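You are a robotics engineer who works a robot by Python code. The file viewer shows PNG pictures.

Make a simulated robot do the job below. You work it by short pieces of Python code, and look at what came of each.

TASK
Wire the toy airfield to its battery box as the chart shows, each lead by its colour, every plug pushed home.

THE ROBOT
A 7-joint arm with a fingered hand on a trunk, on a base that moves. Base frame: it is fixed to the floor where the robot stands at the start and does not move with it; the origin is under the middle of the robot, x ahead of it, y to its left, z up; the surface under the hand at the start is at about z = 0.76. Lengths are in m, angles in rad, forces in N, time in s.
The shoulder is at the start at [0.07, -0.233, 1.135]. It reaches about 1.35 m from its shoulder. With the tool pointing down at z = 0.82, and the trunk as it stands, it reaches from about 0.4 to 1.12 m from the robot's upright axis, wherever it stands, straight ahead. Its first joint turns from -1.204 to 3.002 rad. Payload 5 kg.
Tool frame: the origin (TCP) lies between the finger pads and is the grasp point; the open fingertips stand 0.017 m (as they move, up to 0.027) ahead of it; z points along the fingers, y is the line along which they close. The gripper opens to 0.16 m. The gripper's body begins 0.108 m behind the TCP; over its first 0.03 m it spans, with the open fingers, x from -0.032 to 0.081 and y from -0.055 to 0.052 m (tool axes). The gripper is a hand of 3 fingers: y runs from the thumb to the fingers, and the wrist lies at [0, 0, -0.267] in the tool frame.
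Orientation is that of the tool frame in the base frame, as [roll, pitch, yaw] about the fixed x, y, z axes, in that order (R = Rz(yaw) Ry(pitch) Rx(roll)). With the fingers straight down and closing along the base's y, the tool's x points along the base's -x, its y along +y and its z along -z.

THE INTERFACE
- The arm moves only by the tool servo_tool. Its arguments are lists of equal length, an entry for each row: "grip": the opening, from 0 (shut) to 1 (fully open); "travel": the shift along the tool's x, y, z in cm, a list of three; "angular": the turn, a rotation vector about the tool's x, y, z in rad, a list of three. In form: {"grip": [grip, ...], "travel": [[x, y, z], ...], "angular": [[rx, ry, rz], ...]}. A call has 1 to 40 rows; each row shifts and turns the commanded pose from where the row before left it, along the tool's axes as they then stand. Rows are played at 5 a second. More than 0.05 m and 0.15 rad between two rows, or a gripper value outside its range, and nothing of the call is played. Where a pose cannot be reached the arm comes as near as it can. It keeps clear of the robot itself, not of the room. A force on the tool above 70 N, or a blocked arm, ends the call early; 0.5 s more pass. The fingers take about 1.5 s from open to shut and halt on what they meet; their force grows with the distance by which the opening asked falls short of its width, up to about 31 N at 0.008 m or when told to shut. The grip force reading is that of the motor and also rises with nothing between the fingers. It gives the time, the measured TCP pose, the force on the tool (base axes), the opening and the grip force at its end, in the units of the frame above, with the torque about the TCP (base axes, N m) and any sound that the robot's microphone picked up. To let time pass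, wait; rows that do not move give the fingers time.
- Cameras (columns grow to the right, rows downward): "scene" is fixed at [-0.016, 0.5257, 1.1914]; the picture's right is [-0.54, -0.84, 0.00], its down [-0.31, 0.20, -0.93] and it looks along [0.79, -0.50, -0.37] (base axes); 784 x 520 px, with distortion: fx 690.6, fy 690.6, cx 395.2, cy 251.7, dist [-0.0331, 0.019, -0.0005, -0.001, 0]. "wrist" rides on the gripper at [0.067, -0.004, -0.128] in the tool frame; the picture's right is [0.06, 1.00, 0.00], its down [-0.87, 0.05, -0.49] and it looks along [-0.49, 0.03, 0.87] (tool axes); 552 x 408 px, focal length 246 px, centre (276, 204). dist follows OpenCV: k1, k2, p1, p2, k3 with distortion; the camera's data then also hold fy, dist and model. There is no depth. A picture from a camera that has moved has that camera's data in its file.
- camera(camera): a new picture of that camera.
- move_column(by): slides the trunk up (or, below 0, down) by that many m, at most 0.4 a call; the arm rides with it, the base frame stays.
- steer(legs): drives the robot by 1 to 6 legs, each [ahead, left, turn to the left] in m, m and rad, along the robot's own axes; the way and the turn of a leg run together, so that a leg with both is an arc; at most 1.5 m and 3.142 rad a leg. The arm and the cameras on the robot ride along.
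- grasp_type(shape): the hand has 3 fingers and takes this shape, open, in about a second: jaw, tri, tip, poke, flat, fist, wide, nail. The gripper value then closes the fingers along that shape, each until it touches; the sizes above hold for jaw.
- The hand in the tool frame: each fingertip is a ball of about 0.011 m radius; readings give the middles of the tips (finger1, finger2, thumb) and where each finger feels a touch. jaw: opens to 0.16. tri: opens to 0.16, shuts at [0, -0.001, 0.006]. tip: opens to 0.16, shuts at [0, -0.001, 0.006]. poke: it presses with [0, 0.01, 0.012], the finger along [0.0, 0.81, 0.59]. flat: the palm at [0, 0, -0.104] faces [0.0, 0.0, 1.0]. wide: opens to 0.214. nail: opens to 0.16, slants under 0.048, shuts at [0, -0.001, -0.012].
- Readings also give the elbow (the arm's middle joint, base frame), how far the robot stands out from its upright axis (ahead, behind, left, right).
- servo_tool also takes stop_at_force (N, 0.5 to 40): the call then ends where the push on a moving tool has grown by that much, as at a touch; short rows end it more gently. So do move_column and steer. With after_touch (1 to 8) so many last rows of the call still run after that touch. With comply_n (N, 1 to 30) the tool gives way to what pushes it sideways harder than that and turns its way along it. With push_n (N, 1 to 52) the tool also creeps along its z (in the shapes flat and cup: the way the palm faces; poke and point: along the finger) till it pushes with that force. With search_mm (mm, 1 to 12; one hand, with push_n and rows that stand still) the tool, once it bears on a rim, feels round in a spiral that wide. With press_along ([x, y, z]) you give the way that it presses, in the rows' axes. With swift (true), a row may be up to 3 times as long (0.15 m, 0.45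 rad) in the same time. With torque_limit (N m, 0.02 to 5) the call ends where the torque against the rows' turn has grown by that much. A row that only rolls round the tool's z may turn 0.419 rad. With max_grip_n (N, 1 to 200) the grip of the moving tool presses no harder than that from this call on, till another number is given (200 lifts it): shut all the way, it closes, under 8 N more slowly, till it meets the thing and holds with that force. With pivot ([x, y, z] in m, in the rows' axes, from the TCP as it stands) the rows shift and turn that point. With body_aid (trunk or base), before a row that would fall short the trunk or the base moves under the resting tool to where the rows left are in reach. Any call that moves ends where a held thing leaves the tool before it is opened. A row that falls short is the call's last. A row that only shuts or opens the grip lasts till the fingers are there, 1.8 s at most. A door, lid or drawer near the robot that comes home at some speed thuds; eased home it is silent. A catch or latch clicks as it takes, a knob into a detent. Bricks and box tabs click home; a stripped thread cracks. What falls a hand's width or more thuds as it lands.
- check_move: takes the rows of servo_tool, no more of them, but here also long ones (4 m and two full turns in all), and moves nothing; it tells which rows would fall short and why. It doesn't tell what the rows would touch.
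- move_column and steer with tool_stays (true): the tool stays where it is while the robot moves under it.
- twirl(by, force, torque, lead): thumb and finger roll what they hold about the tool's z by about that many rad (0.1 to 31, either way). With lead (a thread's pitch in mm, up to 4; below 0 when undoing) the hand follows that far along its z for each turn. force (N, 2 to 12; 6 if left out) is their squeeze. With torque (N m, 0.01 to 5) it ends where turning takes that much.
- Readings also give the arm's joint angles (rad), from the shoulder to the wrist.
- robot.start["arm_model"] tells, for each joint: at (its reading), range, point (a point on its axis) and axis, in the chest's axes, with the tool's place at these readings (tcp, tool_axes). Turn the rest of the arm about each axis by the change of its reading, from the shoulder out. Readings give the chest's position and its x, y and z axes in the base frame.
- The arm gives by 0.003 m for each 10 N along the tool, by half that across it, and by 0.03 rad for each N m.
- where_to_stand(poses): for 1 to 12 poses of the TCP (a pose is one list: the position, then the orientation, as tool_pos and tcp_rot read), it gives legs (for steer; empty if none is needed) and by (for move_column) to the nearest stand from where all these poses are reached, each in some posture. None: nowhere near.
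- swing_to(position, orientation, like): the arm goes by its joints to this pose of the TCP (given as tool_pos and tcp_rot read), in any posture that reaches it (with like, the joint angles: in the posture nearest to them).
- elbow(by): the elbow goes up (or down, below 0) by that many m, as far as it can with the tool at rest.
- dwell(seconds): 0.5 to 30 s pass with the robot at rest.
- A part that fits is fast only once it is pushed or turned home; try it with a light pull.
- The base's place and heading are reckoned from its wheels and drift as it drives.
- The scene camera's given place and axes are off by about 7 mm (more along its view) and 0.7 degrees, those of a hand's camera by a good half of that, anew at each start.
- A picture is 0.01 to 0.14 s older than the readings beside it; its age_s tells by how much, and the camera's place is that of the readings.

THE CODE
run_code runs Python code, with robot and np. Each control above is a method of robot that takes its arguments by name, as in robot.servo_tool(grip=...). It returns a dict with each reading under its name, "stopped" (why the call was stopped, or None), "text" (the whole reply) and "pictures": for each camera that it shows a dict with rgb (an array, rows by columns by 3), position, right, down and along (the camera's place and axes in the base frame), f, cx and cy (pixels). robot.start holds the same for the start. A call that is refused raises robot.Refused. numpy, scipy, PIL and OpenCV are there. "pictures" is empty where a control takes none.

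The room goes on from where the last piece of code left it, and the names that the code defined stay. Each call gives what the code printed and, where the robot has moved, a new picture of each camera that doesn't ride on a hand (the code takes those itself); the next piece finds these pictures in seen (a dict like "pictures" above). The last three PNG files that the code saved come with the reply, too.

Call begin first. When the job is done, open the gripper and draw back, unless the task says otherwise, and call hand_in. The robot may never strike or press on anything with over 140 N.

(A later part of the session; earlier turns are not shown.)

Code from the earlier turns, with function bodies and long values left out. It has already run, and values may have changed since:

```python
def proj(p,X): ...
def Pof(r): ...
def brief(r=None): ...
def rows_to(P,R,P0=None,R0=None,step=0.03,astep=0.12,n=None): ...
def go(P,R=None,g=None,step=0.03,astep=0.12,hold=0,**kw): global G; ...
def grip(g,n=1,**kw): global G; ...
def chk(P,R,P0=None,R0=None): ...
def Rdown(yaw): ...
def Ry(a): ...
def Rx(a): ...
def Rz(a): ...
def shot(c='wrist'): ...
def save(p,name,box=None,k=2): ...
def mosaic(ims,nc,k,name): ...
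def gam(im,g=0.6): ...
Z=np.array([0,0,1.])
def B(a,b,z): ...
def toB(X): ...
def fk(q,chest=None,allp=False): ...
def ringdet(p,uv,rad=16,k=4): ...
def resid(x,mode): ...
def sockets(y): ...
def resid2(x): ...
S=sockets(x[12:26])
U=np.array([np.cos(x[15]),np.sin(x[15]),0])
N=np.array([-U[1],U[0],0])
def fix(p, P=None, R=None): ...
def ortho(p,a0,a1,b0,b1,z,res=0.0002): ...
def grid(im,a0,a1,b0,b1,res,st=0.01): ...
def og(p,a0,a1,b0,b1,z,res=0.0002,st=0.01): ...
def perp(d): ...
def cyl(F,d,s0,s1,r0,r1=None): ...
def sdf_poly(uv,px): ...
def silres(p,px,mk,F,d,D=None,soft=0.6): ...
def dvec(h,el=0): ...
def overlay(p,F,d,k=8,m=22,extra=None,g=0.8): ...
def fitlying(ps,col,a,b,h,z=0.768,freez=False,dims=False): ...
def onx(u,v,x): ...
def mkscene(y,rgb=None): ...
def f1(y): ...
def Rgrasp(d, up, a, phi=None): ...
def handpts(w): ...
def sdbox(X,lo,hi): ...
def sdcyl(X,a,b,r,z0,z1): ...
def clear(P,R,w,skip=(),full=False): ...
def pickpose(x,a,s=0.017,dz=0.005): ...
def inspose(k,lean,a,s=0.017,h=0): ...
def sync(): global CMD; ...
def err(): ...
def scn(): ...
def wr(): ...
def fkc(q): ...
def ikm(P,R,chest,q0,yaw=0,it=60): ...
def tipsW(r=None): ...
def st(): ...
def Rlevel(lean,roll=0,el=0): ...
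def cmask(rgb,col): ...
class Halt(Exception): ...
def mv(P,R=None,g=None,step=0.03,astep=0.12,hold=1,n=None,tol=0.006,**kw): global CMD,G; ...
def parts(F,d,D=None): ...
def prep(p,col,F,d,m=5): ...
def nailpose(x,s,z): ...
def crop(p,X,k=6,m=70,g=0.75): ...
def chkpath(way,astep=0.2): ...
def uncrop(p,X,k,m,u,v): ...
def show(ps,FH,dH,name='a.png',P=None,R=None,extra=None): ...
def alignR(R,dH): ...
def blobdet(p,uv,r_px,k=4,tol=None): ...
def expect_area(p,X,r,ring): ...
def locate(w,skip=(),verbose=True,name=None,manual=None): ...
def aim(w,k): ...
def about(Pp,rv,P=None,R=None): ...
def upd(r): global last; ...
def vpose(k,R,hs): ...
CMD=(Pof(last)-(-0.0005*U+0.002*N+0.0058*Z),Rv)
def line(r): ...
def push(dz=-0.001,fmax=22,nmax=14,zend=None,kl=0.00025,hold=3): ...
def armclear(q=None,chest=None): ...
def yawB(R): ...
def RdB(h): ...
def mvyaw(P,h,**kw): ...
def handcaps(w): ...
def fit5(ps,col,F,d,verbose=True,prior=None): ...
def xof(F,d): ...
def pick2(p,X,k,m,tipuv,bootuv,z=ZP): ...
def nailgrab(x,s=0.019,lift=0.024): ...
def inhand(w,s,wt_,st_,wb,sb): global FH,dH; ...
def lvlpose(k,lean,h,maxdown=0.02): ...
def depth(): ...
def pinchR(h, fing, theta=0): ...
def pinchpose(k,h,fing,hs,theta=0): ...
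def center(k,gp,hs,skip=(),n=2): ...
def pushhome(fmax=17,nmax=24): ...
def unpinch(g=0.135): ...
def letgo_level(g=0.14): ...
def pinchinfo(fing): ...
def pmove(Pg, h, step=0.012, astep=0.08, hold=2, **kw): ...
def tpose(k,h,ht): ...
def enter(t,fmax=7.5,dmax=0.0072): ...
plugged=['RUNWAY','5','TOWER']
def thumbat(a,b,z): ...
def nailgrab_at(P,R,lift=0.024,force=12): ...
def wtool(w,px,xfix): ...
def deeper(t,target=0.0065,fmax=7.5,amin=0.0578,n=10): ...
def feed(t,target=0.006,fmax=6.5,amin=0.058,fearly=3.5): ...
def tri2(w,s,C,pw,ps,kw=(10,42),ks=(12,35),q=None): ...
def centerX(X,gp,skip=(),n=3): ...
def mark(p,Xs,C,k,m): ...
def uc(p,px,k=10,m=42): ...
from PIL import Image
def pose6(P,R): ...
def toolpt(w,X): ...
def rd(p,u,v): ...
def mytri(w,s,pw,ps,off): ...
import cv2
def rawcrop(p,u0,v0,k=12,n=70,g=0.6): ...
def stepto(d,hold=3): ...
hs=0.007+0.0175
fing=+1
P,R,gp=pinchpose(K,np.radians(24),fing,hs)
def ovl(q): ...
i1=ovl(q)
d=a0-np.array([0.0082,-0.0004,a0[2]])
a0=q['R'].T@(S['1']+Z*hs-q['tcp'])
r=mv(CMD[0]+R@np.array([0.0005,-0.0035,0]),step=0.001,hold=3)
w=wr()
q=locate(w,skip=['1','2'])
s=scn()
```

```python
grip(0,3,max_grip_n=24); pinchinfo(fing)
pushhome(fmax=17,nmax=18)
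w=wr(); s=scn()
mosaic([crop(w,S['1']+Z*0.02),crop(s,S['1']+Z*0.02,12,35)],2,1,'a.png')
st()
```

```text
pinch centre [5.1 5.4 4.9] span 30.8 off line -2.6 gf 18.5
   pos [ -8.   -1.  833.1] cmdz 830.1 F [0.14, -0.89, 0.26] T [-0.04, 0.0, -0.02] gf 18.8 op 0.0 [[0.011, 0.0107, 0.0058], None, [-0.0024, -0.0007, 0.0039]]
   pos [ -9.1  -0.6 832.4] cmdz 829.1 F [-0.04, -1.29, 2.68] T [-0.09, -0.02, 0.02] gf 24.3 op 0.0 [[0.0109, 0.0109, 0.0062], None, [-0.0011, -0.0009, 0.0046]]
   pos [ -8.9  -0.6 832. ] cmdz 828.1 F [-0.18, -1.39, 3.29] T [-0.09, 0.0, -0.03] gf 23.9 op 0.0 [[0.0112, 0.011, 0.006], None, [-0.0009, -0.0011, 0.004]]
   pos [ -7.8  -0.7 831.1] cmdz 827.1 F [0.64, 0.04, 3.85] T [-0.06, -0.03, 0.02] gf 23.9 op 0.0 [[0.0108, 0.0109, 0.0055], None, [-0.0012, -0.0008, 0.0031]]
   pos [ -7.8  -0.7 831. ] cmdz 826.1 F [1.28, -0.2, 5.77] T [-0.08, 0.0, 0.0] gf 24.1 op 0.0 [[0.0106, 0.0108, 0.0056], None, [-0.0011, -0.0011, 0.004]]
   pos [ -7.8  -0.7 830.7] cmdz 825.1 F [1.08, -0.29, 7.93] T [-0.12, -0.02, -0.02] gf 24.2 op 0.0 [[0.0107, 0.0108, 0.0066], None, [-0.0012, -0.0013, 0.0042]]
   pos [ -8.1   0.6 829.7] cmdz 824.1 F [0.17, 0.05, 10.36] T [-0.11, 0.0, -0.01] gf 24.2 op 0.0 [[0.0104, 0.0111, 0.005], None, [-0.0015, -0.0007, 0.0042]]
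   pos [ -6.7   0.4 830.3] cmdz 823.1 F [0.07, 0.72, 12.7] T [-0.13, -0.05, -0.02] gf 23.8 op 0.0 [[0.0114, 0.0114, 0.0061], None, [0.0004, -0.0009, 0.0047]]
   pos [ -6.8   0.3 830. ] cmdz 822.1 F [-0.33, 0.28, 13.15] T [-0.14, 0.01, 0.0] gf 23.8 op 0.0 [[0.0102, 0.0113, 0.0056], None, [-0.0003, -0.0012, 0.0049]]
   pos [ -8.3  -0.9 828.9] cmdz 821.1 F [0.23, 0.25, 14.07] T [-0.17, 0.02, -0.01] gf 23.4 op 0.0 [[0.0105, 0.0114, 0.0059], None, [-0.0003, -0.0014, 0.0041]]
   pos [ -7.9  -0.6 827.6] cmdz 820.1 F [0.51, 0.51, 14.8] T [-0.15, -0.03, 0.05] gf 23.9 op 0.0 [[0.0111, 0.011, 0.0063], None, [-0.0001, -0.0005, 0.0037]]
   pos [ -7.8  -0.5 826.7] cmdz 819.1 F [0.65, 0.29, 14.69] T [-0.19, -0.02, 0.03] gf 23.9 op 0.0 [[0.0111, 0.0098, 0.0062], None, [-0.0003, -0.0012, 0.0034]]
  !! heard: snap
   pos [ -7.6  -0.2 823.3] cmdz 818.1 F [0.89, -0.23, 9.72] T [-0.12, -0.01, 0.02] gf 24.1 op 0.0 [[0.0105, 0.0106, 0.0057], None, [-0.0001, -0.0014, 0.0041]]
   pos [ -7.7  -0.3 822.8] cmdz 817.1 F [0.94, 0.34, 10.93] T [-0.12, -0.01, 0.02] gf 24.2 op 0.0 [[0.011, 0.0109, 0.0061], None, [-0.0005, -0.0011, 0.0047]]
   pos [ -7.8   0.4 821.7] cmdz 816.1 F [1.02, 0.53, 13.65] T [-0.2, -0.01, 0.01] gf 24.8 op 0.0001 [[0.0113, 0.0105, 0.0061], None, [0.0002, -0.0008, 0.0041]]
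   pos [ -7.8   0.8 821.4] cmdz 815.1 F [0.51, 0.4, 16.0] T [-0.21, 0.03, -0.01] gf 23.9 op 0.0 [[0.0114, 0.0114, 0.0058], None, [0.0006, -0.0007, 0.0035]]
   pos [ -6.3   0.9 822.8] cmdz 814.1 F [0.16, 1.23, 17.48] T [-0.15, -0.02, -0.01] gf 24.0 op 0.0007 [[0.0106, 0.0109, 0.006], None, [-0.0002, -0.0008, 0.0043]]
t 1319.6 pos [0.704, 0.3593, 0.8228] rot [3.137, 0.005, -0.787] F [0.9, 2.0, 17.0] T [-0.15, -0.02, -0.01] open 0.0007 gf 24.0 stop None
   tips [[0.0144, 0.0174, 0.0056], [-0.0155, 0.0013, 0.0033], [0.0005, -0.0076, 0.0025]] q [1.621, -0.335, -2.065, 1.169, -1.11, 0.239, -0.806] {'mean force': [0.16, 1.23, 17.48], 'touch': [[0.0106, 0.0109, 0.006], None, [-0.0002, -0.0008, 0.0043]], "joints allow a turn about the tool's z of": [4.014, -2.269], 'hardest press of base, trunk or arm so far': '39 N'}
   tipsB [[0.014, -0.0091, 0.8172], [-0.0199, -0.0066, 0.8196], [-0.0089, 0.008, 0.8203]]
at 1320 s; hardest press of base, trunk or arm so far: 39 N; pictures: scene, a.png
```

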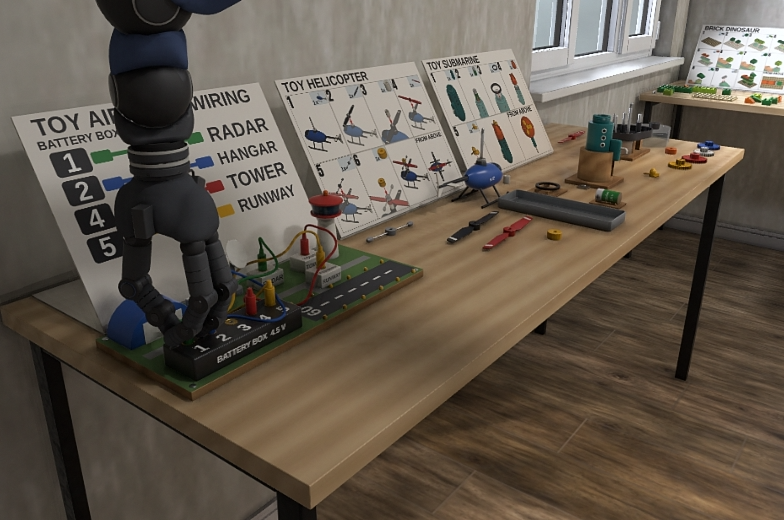

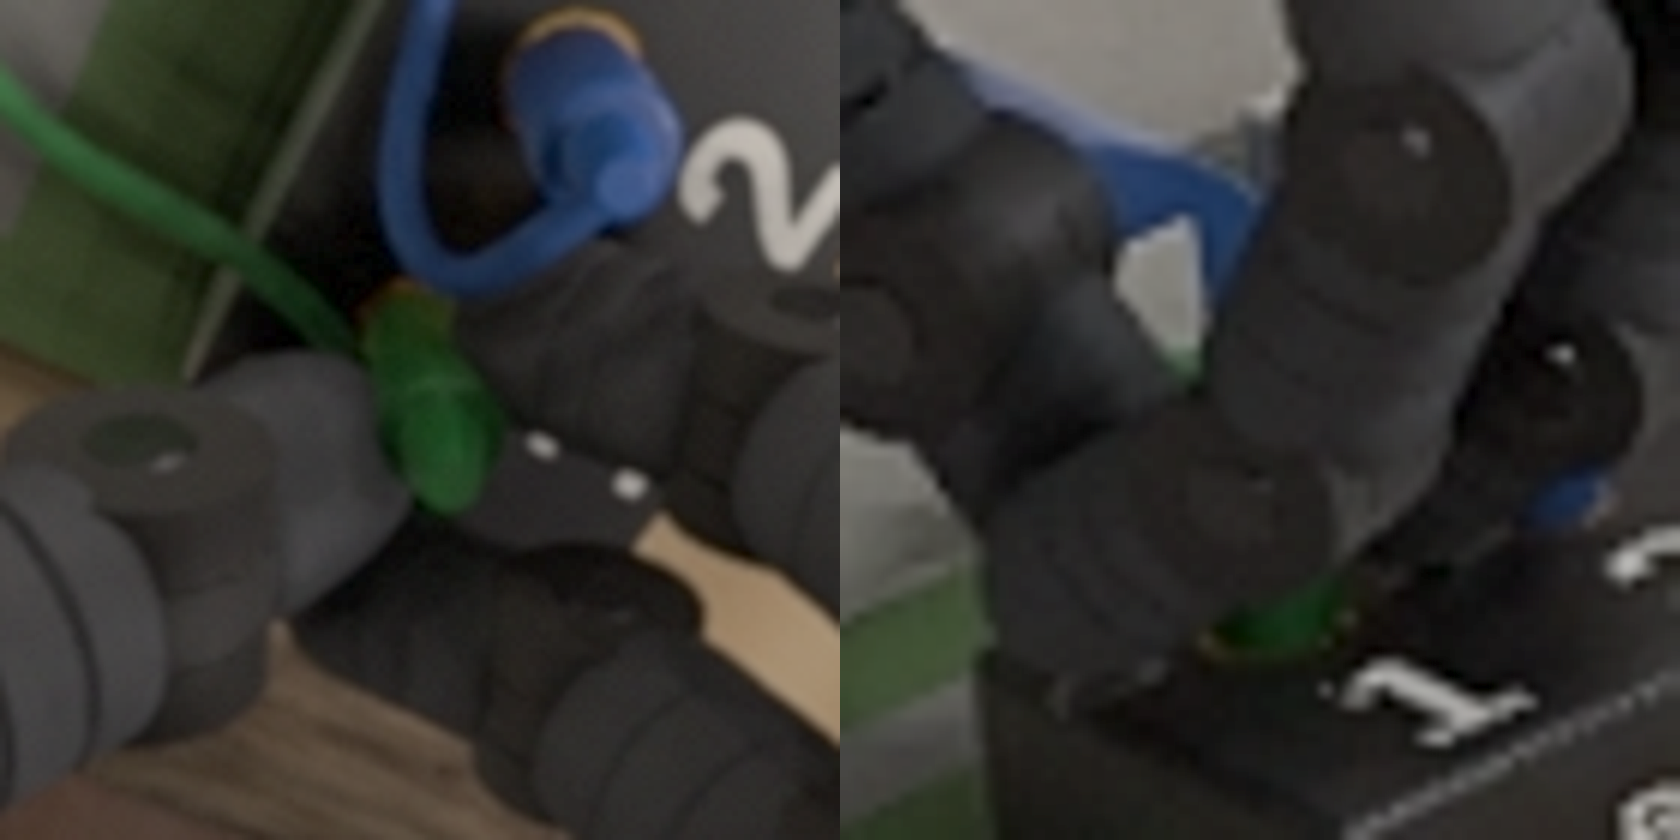

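```python
unpinch(0.135)
mv(CMD[0]+Z*0.05,step=0.006,hold=2,stop_at_force=3)
plugged.append('1')
mv(B(.02,-.04,.95),step=0.02,hold=2)
w=wr(); s=scn()
mosaic([crop(w,S['1']+Z*0.02),crop(s,S['1']+Z*0.02,12,35)],2,1,'a.png')
Image.fromarray(s['rgb'][210:370,150:370]).resize((1320,960),Image.LANCZOS).save('b.png')
st()
```

```text
pos [ -7.7   1.9 824.3] cmdz 821.5 F [2.53, 1.74, 2.08] T [-0.06, -0.03, 0.02] gf 23.8 op 0.0004 [[0.0109, 0.011, 0.0062], None, [-0.001, -0.0007, 0.0036]]
   pos [ -6.6  -1.2 824. ] cmdz 821.5 F [-0.12, 0.67, 0.68] T [0.04, -0.01, -0.03] gf 0.0 op 0.0229 None
t 1326.8 pos [0.6759, 0.3202, 0.9526] rot [3.139, 0.008, -0.785] F [-0.2, 0.2, 0.2] T [0.01, -0.01, -0.02] open 0.0228 gf 0.0 stop None
   tips [[0.0152, 0.0225, 0.0062], [-0.0144, 0.0209, 0.0059], [-0.0002, -0.0226, 0.0049]] q [1.78, -0.202, -1.92, 1.433, -1.204, 0.257, -0.709] {'mean force': [0.03, -0.4, -0.12], "joints allow a turn about the tool's z of": [3.84, -2.618], 'hardest press of base, trunk or arm so far': '39 N'}
   tipsB [[0.0434, -0.0535, 0.9463], [0.0158, -0.0642, 0.9469], [0.0109, -0.0187, 0.9476]]
at 1327 s; hardest press of base, trunk or arm so far: 39 N; pictures: scene, a.png, b.png
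```

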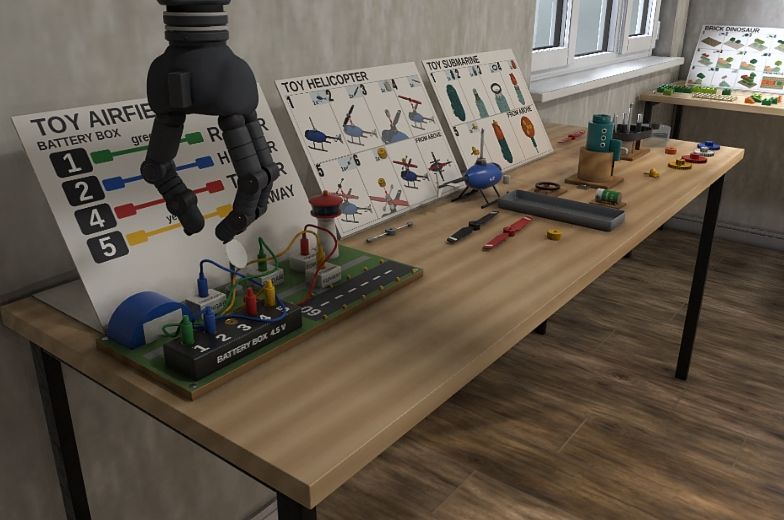

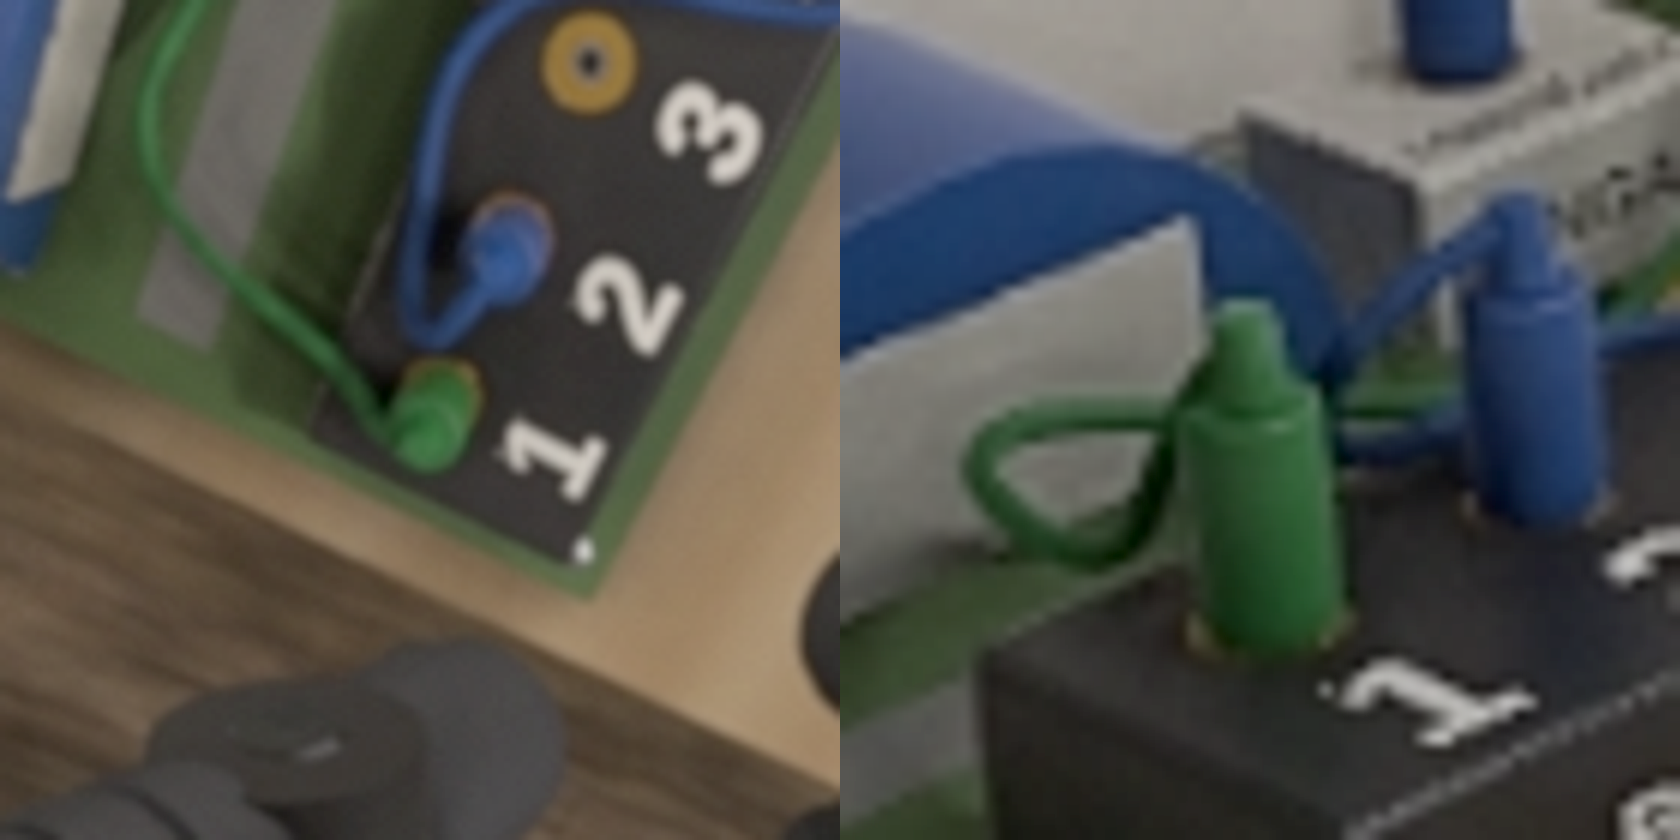

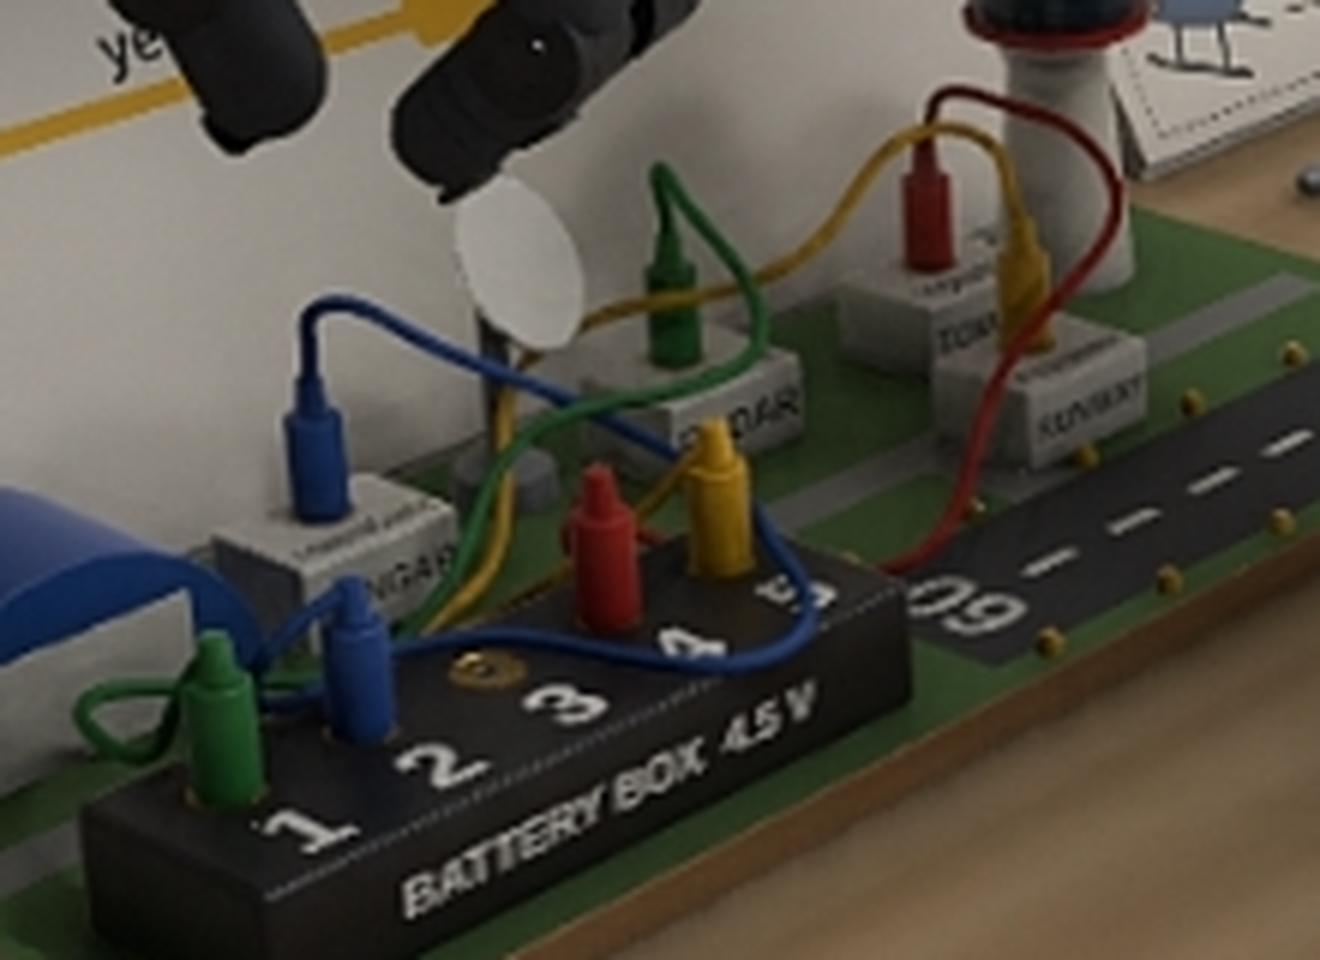

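```python
mv(B(.12,-.12,.99),RdB(np.radians(-65)),astep=0.14,hold=1)
mv(B(.14,-.12,.99),RdB(-np.pi+0.4),astep=0.14,hold=1)
upd(robot.grasp_type(shape='jaw')); MODE='jaw'; G=1.0; grip(1.0,2,max_grip_n=200)
way=[(B(.15,-.10,.97),Rlevel(np.radians(-60))),(B(.08,-.075,.885),Rlevel(np.radians(-80)))]
c=chkpath(way); print(c)
if 'every row' in c[1]:
    mv(*way[0],astep=0.1,hold=1)
    mv(*way[1],step=0.015,astep=0.08,hold=3)
    wA=wr(); print(armclear())
    Image.fromarray(wA['rgb'][120:330,130:470]).resize((1360,840),Image.LANCZOS).save('a.png')
st()
```

```text
(13, 'every row is in reach')
([np.float64(0.1993), np.float64(0.1608), np.float64(0.1354)], array([ 0.151, -0.424,  0.848]), array([ 0.125, -0.342,  0.888]))
t 1341.8 pos [0.6627, 0.2511, 0.8863] rot [-1.417, -1.561, -1.187] F [0.9, 0.9, 0.6] T [-0.01, -0.01, 0.0] open 0.1594 gf 0.1 stop None
   tips [[0.0143, 0.0903, 0.0067], [-0.0144, 0.0903, 0.0054], [0.0003, -0.0911, 0.0051]] q [0.525, 0.297, -1.566, 1.874, 0.965, -0.447, 1.861] {'mean force': [0.35, -0.22, -0.13], "joints allow a turn about the tool's z of": [1.571, -5.061], 'hardest press of base, trunk or arm so far': '39 N'}
   tipsB [[0.1682, -0.0536, 0.8997], [0.1682, -0.0548, 0.871], [-0.0102, -0.0869, 0.8875]]
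at 1342 s; hardest press of base, trunk or arm so far: 39 N; pictures: scene, a.png
```

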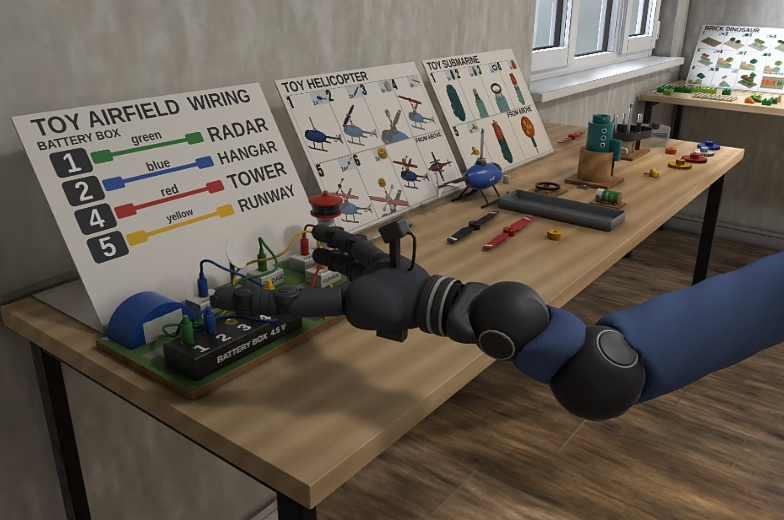

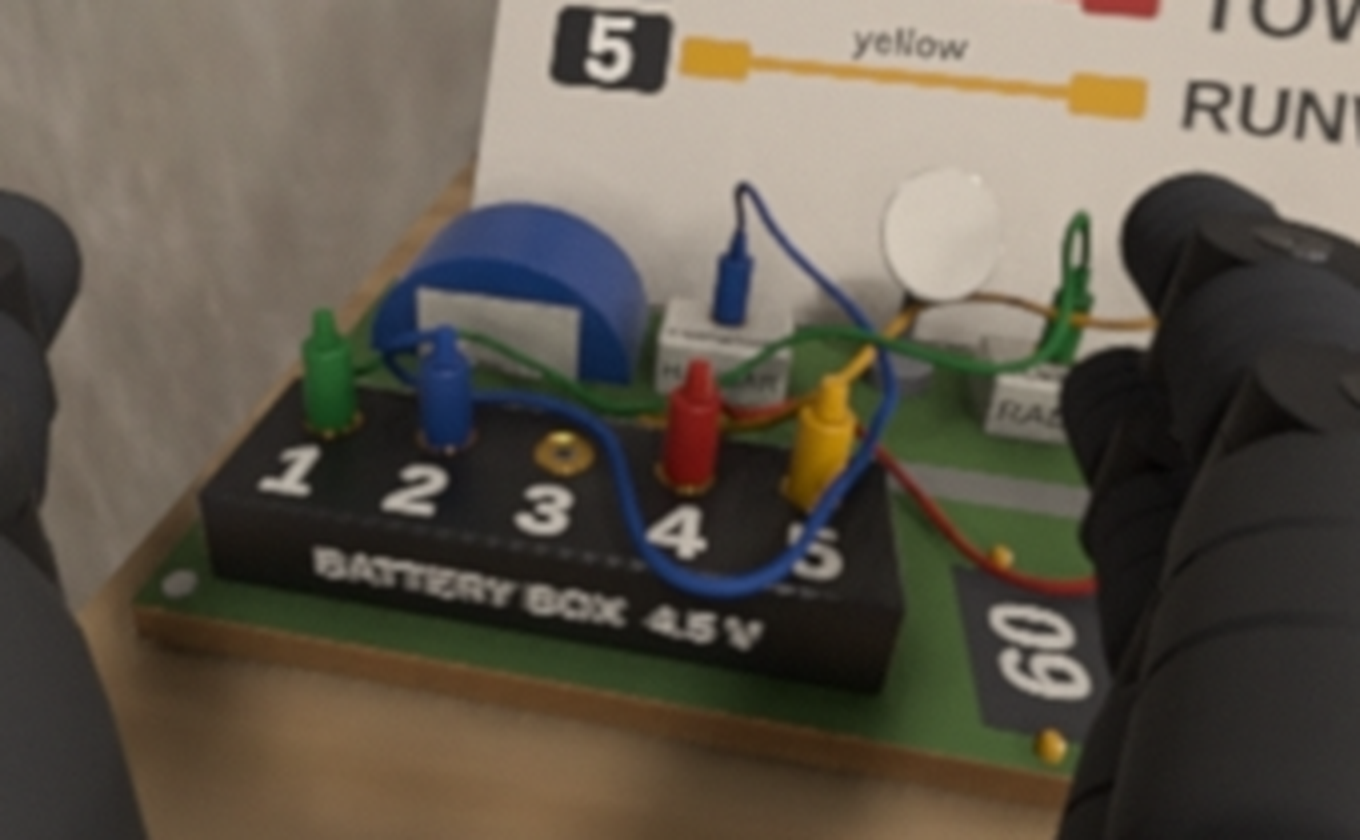

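```python
way=[(B(.16,-.07,.92),Rlevel(np.radians(-75))),(B(.255,-.02,.905),Rlevel(np.radians(-75)))]
c=chkpath(way); print(c)
if 'every row' in c[1]:
    mv(*way[0],step=0.02,hold=1)
    mv(*way[1],step=0.015,astep=0.08,hold=3)
    wB=wr(); print(armclear())
    Image.fromarray(wB['rgb'][120:330,110:450]).resize((1360,840),Image.LANCZOS).save('a.png')
def flush(p,k,kk=12,m=22):
    C=S[k]+Z*0.016
    im=np.ascontiguousarray(crop(p,C,kk,m)); u0=np.array(uncrop(p,C,kk,m,0,0))
    for zz,rr in [(0,0.0065),(0.024,0.0065),(0.033,0.003)]:
        pts=np.array([np.array(proj(p,S[k]+Z*zz+rr*(np.cos(a)*U+np.sin(a)*N))).ravel() for a in np.linspace(0,2*np.pi,40)])
        cv2.polylines(im,[((pts-u0)*kk).astype(np.int32)],True,(255,255,255),1)
    cv2.putText(im,k,(5,25),0,0.8,(255,255,0),2)
    return im
mosaic([flush(wA,k,9) for k in ['1','2','4','5','HANGAR']]+[flush(wB,k,9) for k in ['RADAR','TOWER','RUNWAY']],4,1,'b.png')
st()
```

```text
(4, 'every row is in reach')
([np.float64(0.1656), np.float64(0.1502), np.float64(0.1471)], array([ 0.365, -0.359,  0.88 ]), array([ 0.322, -0.279,  0.907]))
t 1345.6 pos [0.7776, 0.1058, 0.9044] rot [-1.35, -1.563, -1.17] F [0.0, 0.5, 0.0] T [-0.01, -0.01, 0.01] open 0.1594 gf 0.1 stop None
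   tips [[0.0143, 0.0903, 0.0067], [-0.0144, 0.0903, 0.0054], [0.0003, -0.0911, 0.0051]] q [0.696, 0.586, -1.511, 1.888, 0.668, -0.365, 2.25] {'mean force': [0.35, 0.27, -0.26], "joints allow a turn about the tool's z of": [1.396, -5.585], 'hardest press of base, trunk or arm so far': '39 N'}
   tipsB [[0.3425, 0.0098, 0.918], [0.3426, 0.0085, 0.8893], [0.1675, -0.0384, 0.9054]]
at 1346 s; hardest press of base, trunk or arm so far: 39 N; pictures: scene, a.png, b.png
```

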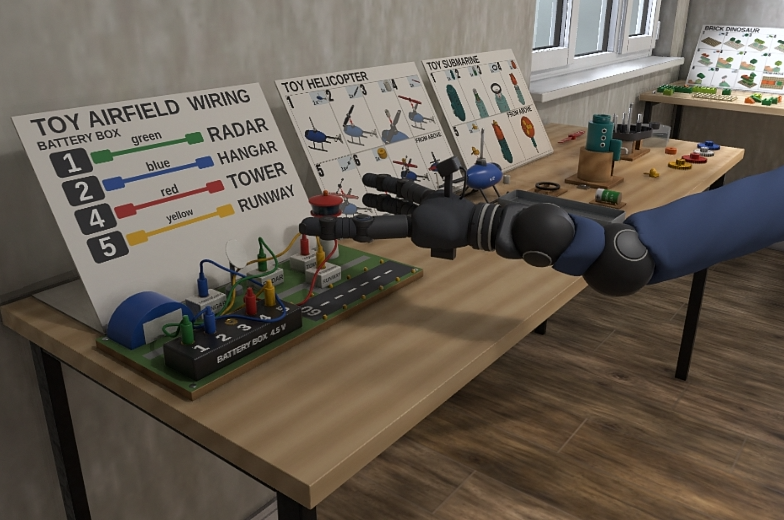

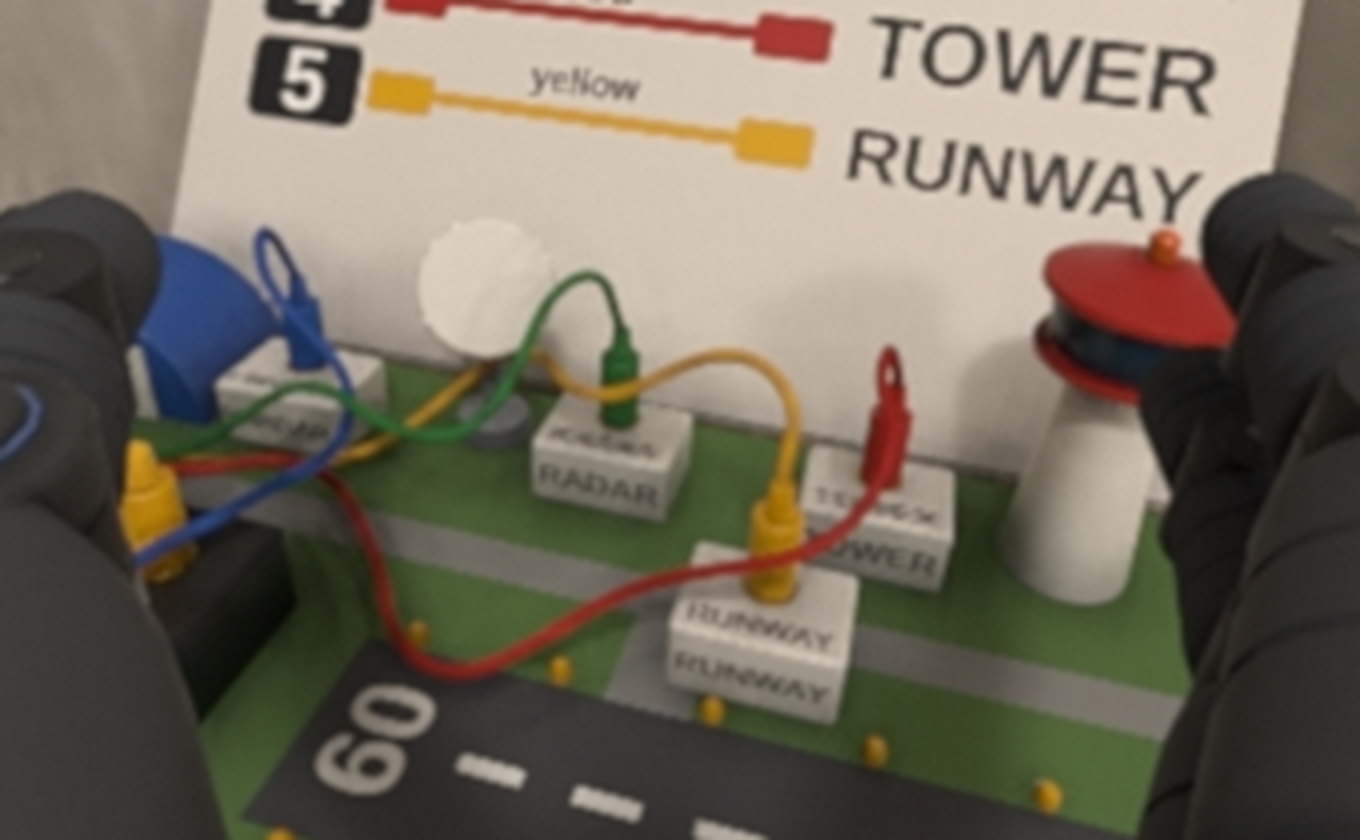

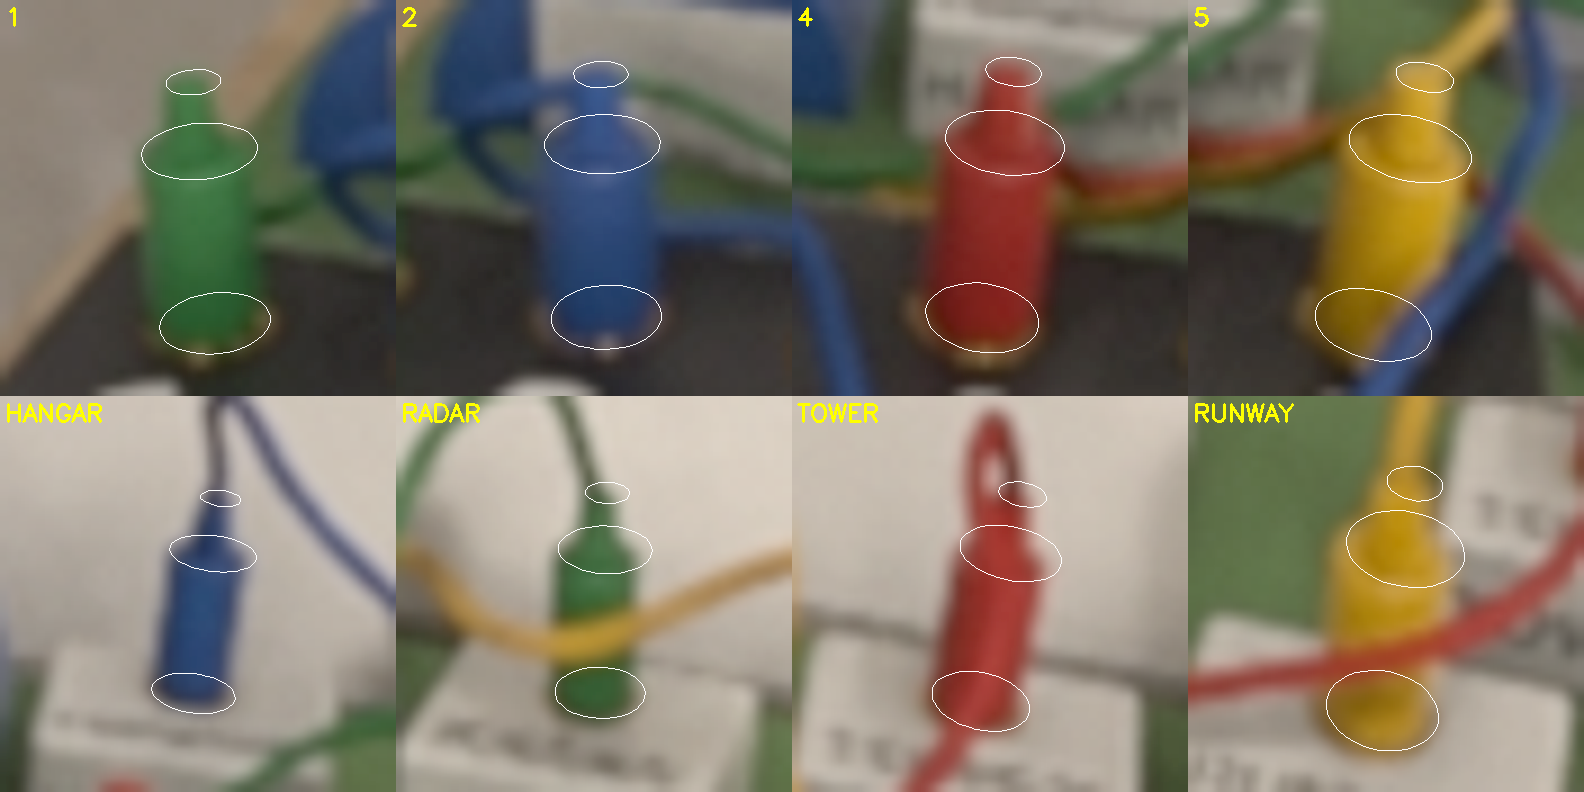

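```python
way=[(B(.25,-.08,.99),Rlevel(np.radians(-60))),(B(.30,-.20,1.04),RdB(-np.pi+0.6))]
c=chkpath(way); print(c)
if 'every row' in c[1]:
    mv(*way[0],step=0.02,hold=1)
    mv(*way[1],step=0.02,astep=0.1,hold=3)
r=robot.dwell(seconds=3); print(r['text'])
s=scn()
s0=robot.start['pictures']['scene']['rgb']
A=np.vstack([s0[60:420],s['rgb'][60:420]])
Image.fromarray(A).resize((A.shape[1]*2,A.shape[0]*2),Image.LANCZOS).save('a.png')
```

```text
(13, 'every row is in reach')
time_s: 1355.6
tool_pos: [0.6266, -0.0001, 1.0405]
tcp_rot: [3.137, -0.009, 2.536]
wrist_force: [0.4, 0.0, 0.0]
mean force: [0.09, -0.06, 0.11]
ft_torque: [-0.03, -0.01, -0.02]
opening: 0.1594
gripper_force: 0.1
shape: jaw
fingertips: [[0.0143, 0.0903, 0.0067], [-0.0144, 0.0903, 0.0054], [0.0003, -0.0911, 0.0051]]
joint angles: [1.922, 0.38, -1.892, 2.061, -1.248, 0.202, 2.267]
elbow: [0.5785, -0.4051, 1.5243]
trunk travel left (down, up): [-0.741, 0.199]
robot x, y, heading: [0.0001, -0.0009, -0.002]
stands out: [0.706, 0.28, 0.28, 0.496]
chest position: [0.0061, -0.0029, 1.3506]
chest axes: [[1.0, 0.0, -0.0046], [0.0, 1.0, 0.0026], [0.0046, -0.0026, 1.0]]
hardest press of base, trunk or arm so far: 39 N
at 1356 s; hardest press of base, trunk or arm so far: 39 N; pictures: scene, a.png
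```

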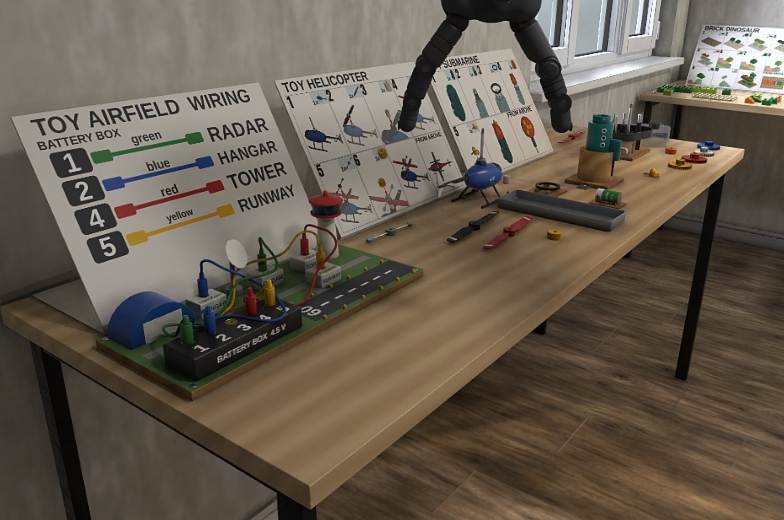

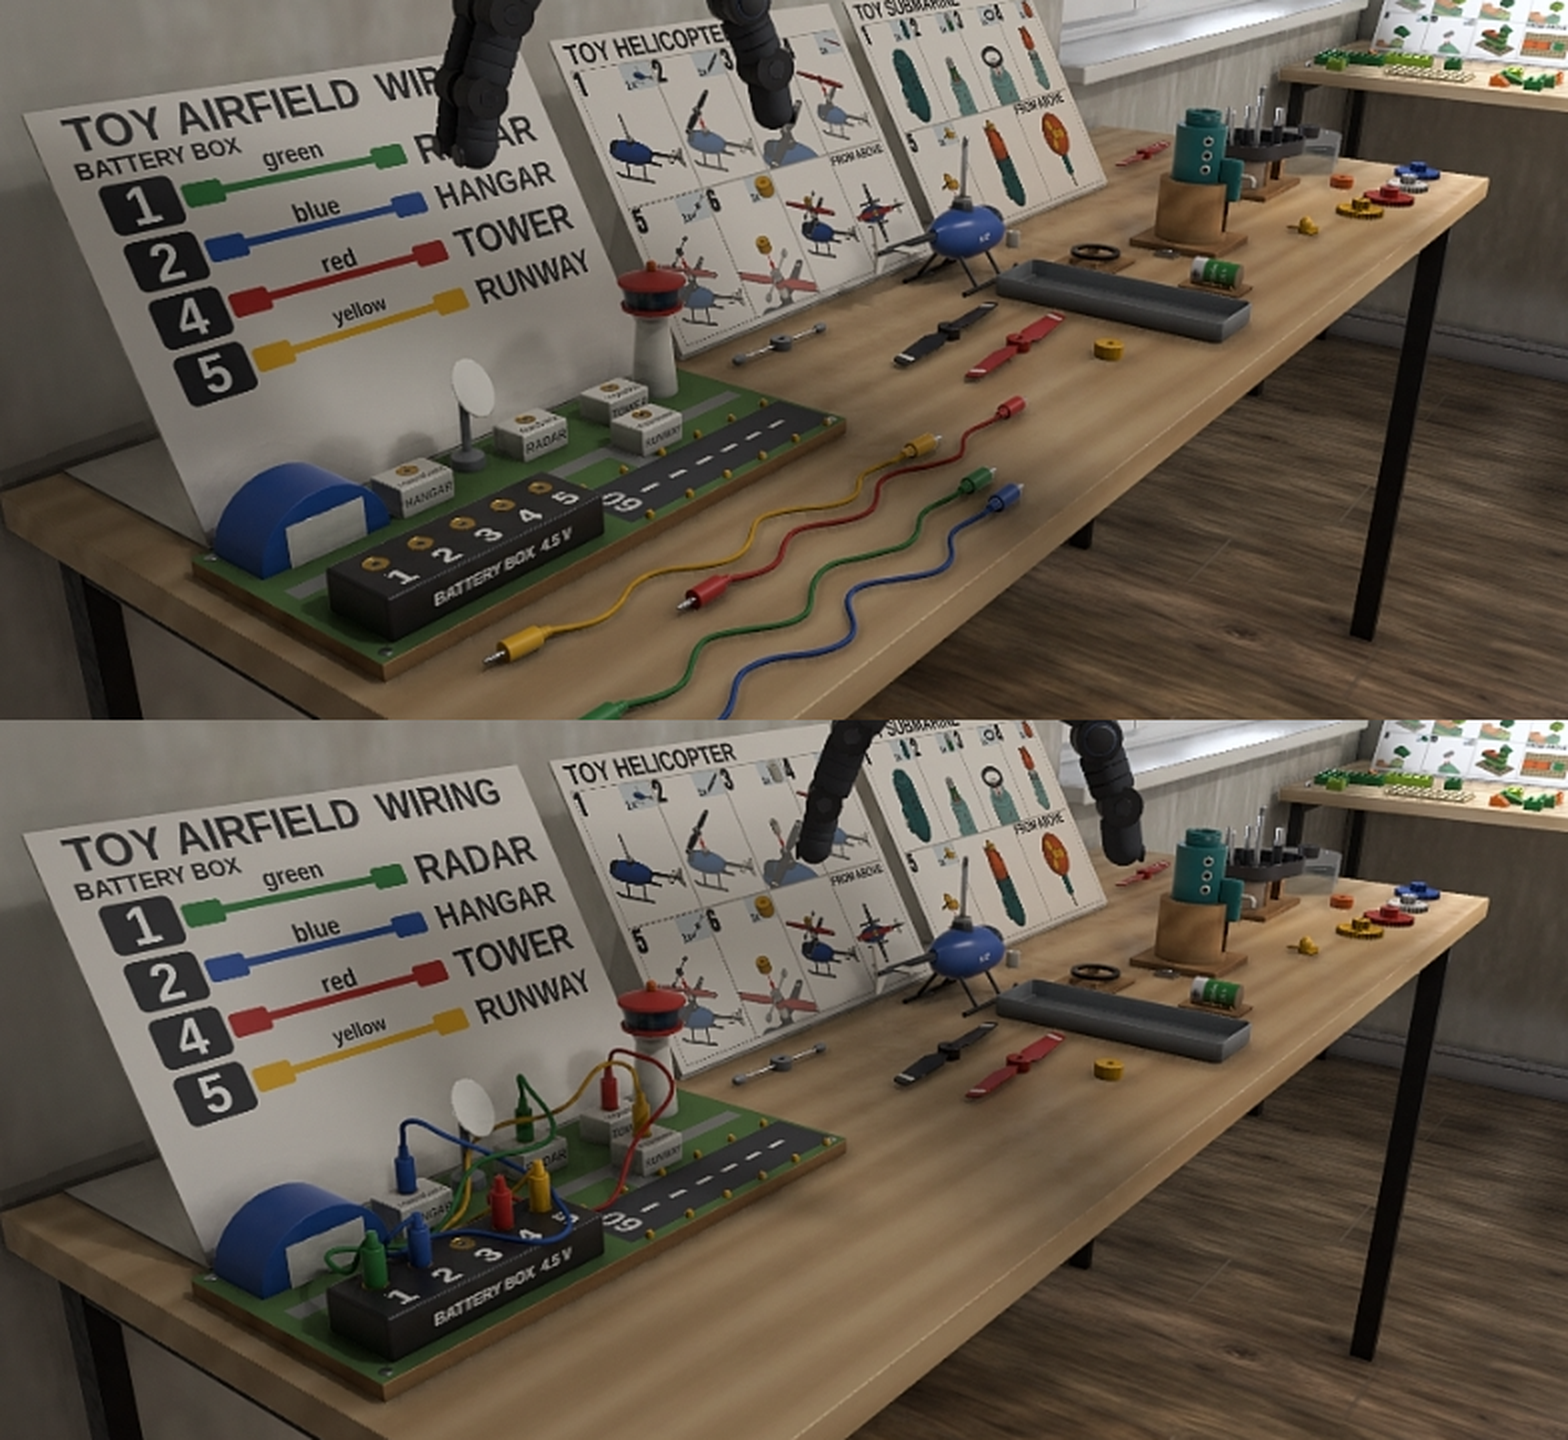

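Request:
hand_in()

```text
Handed in.
```

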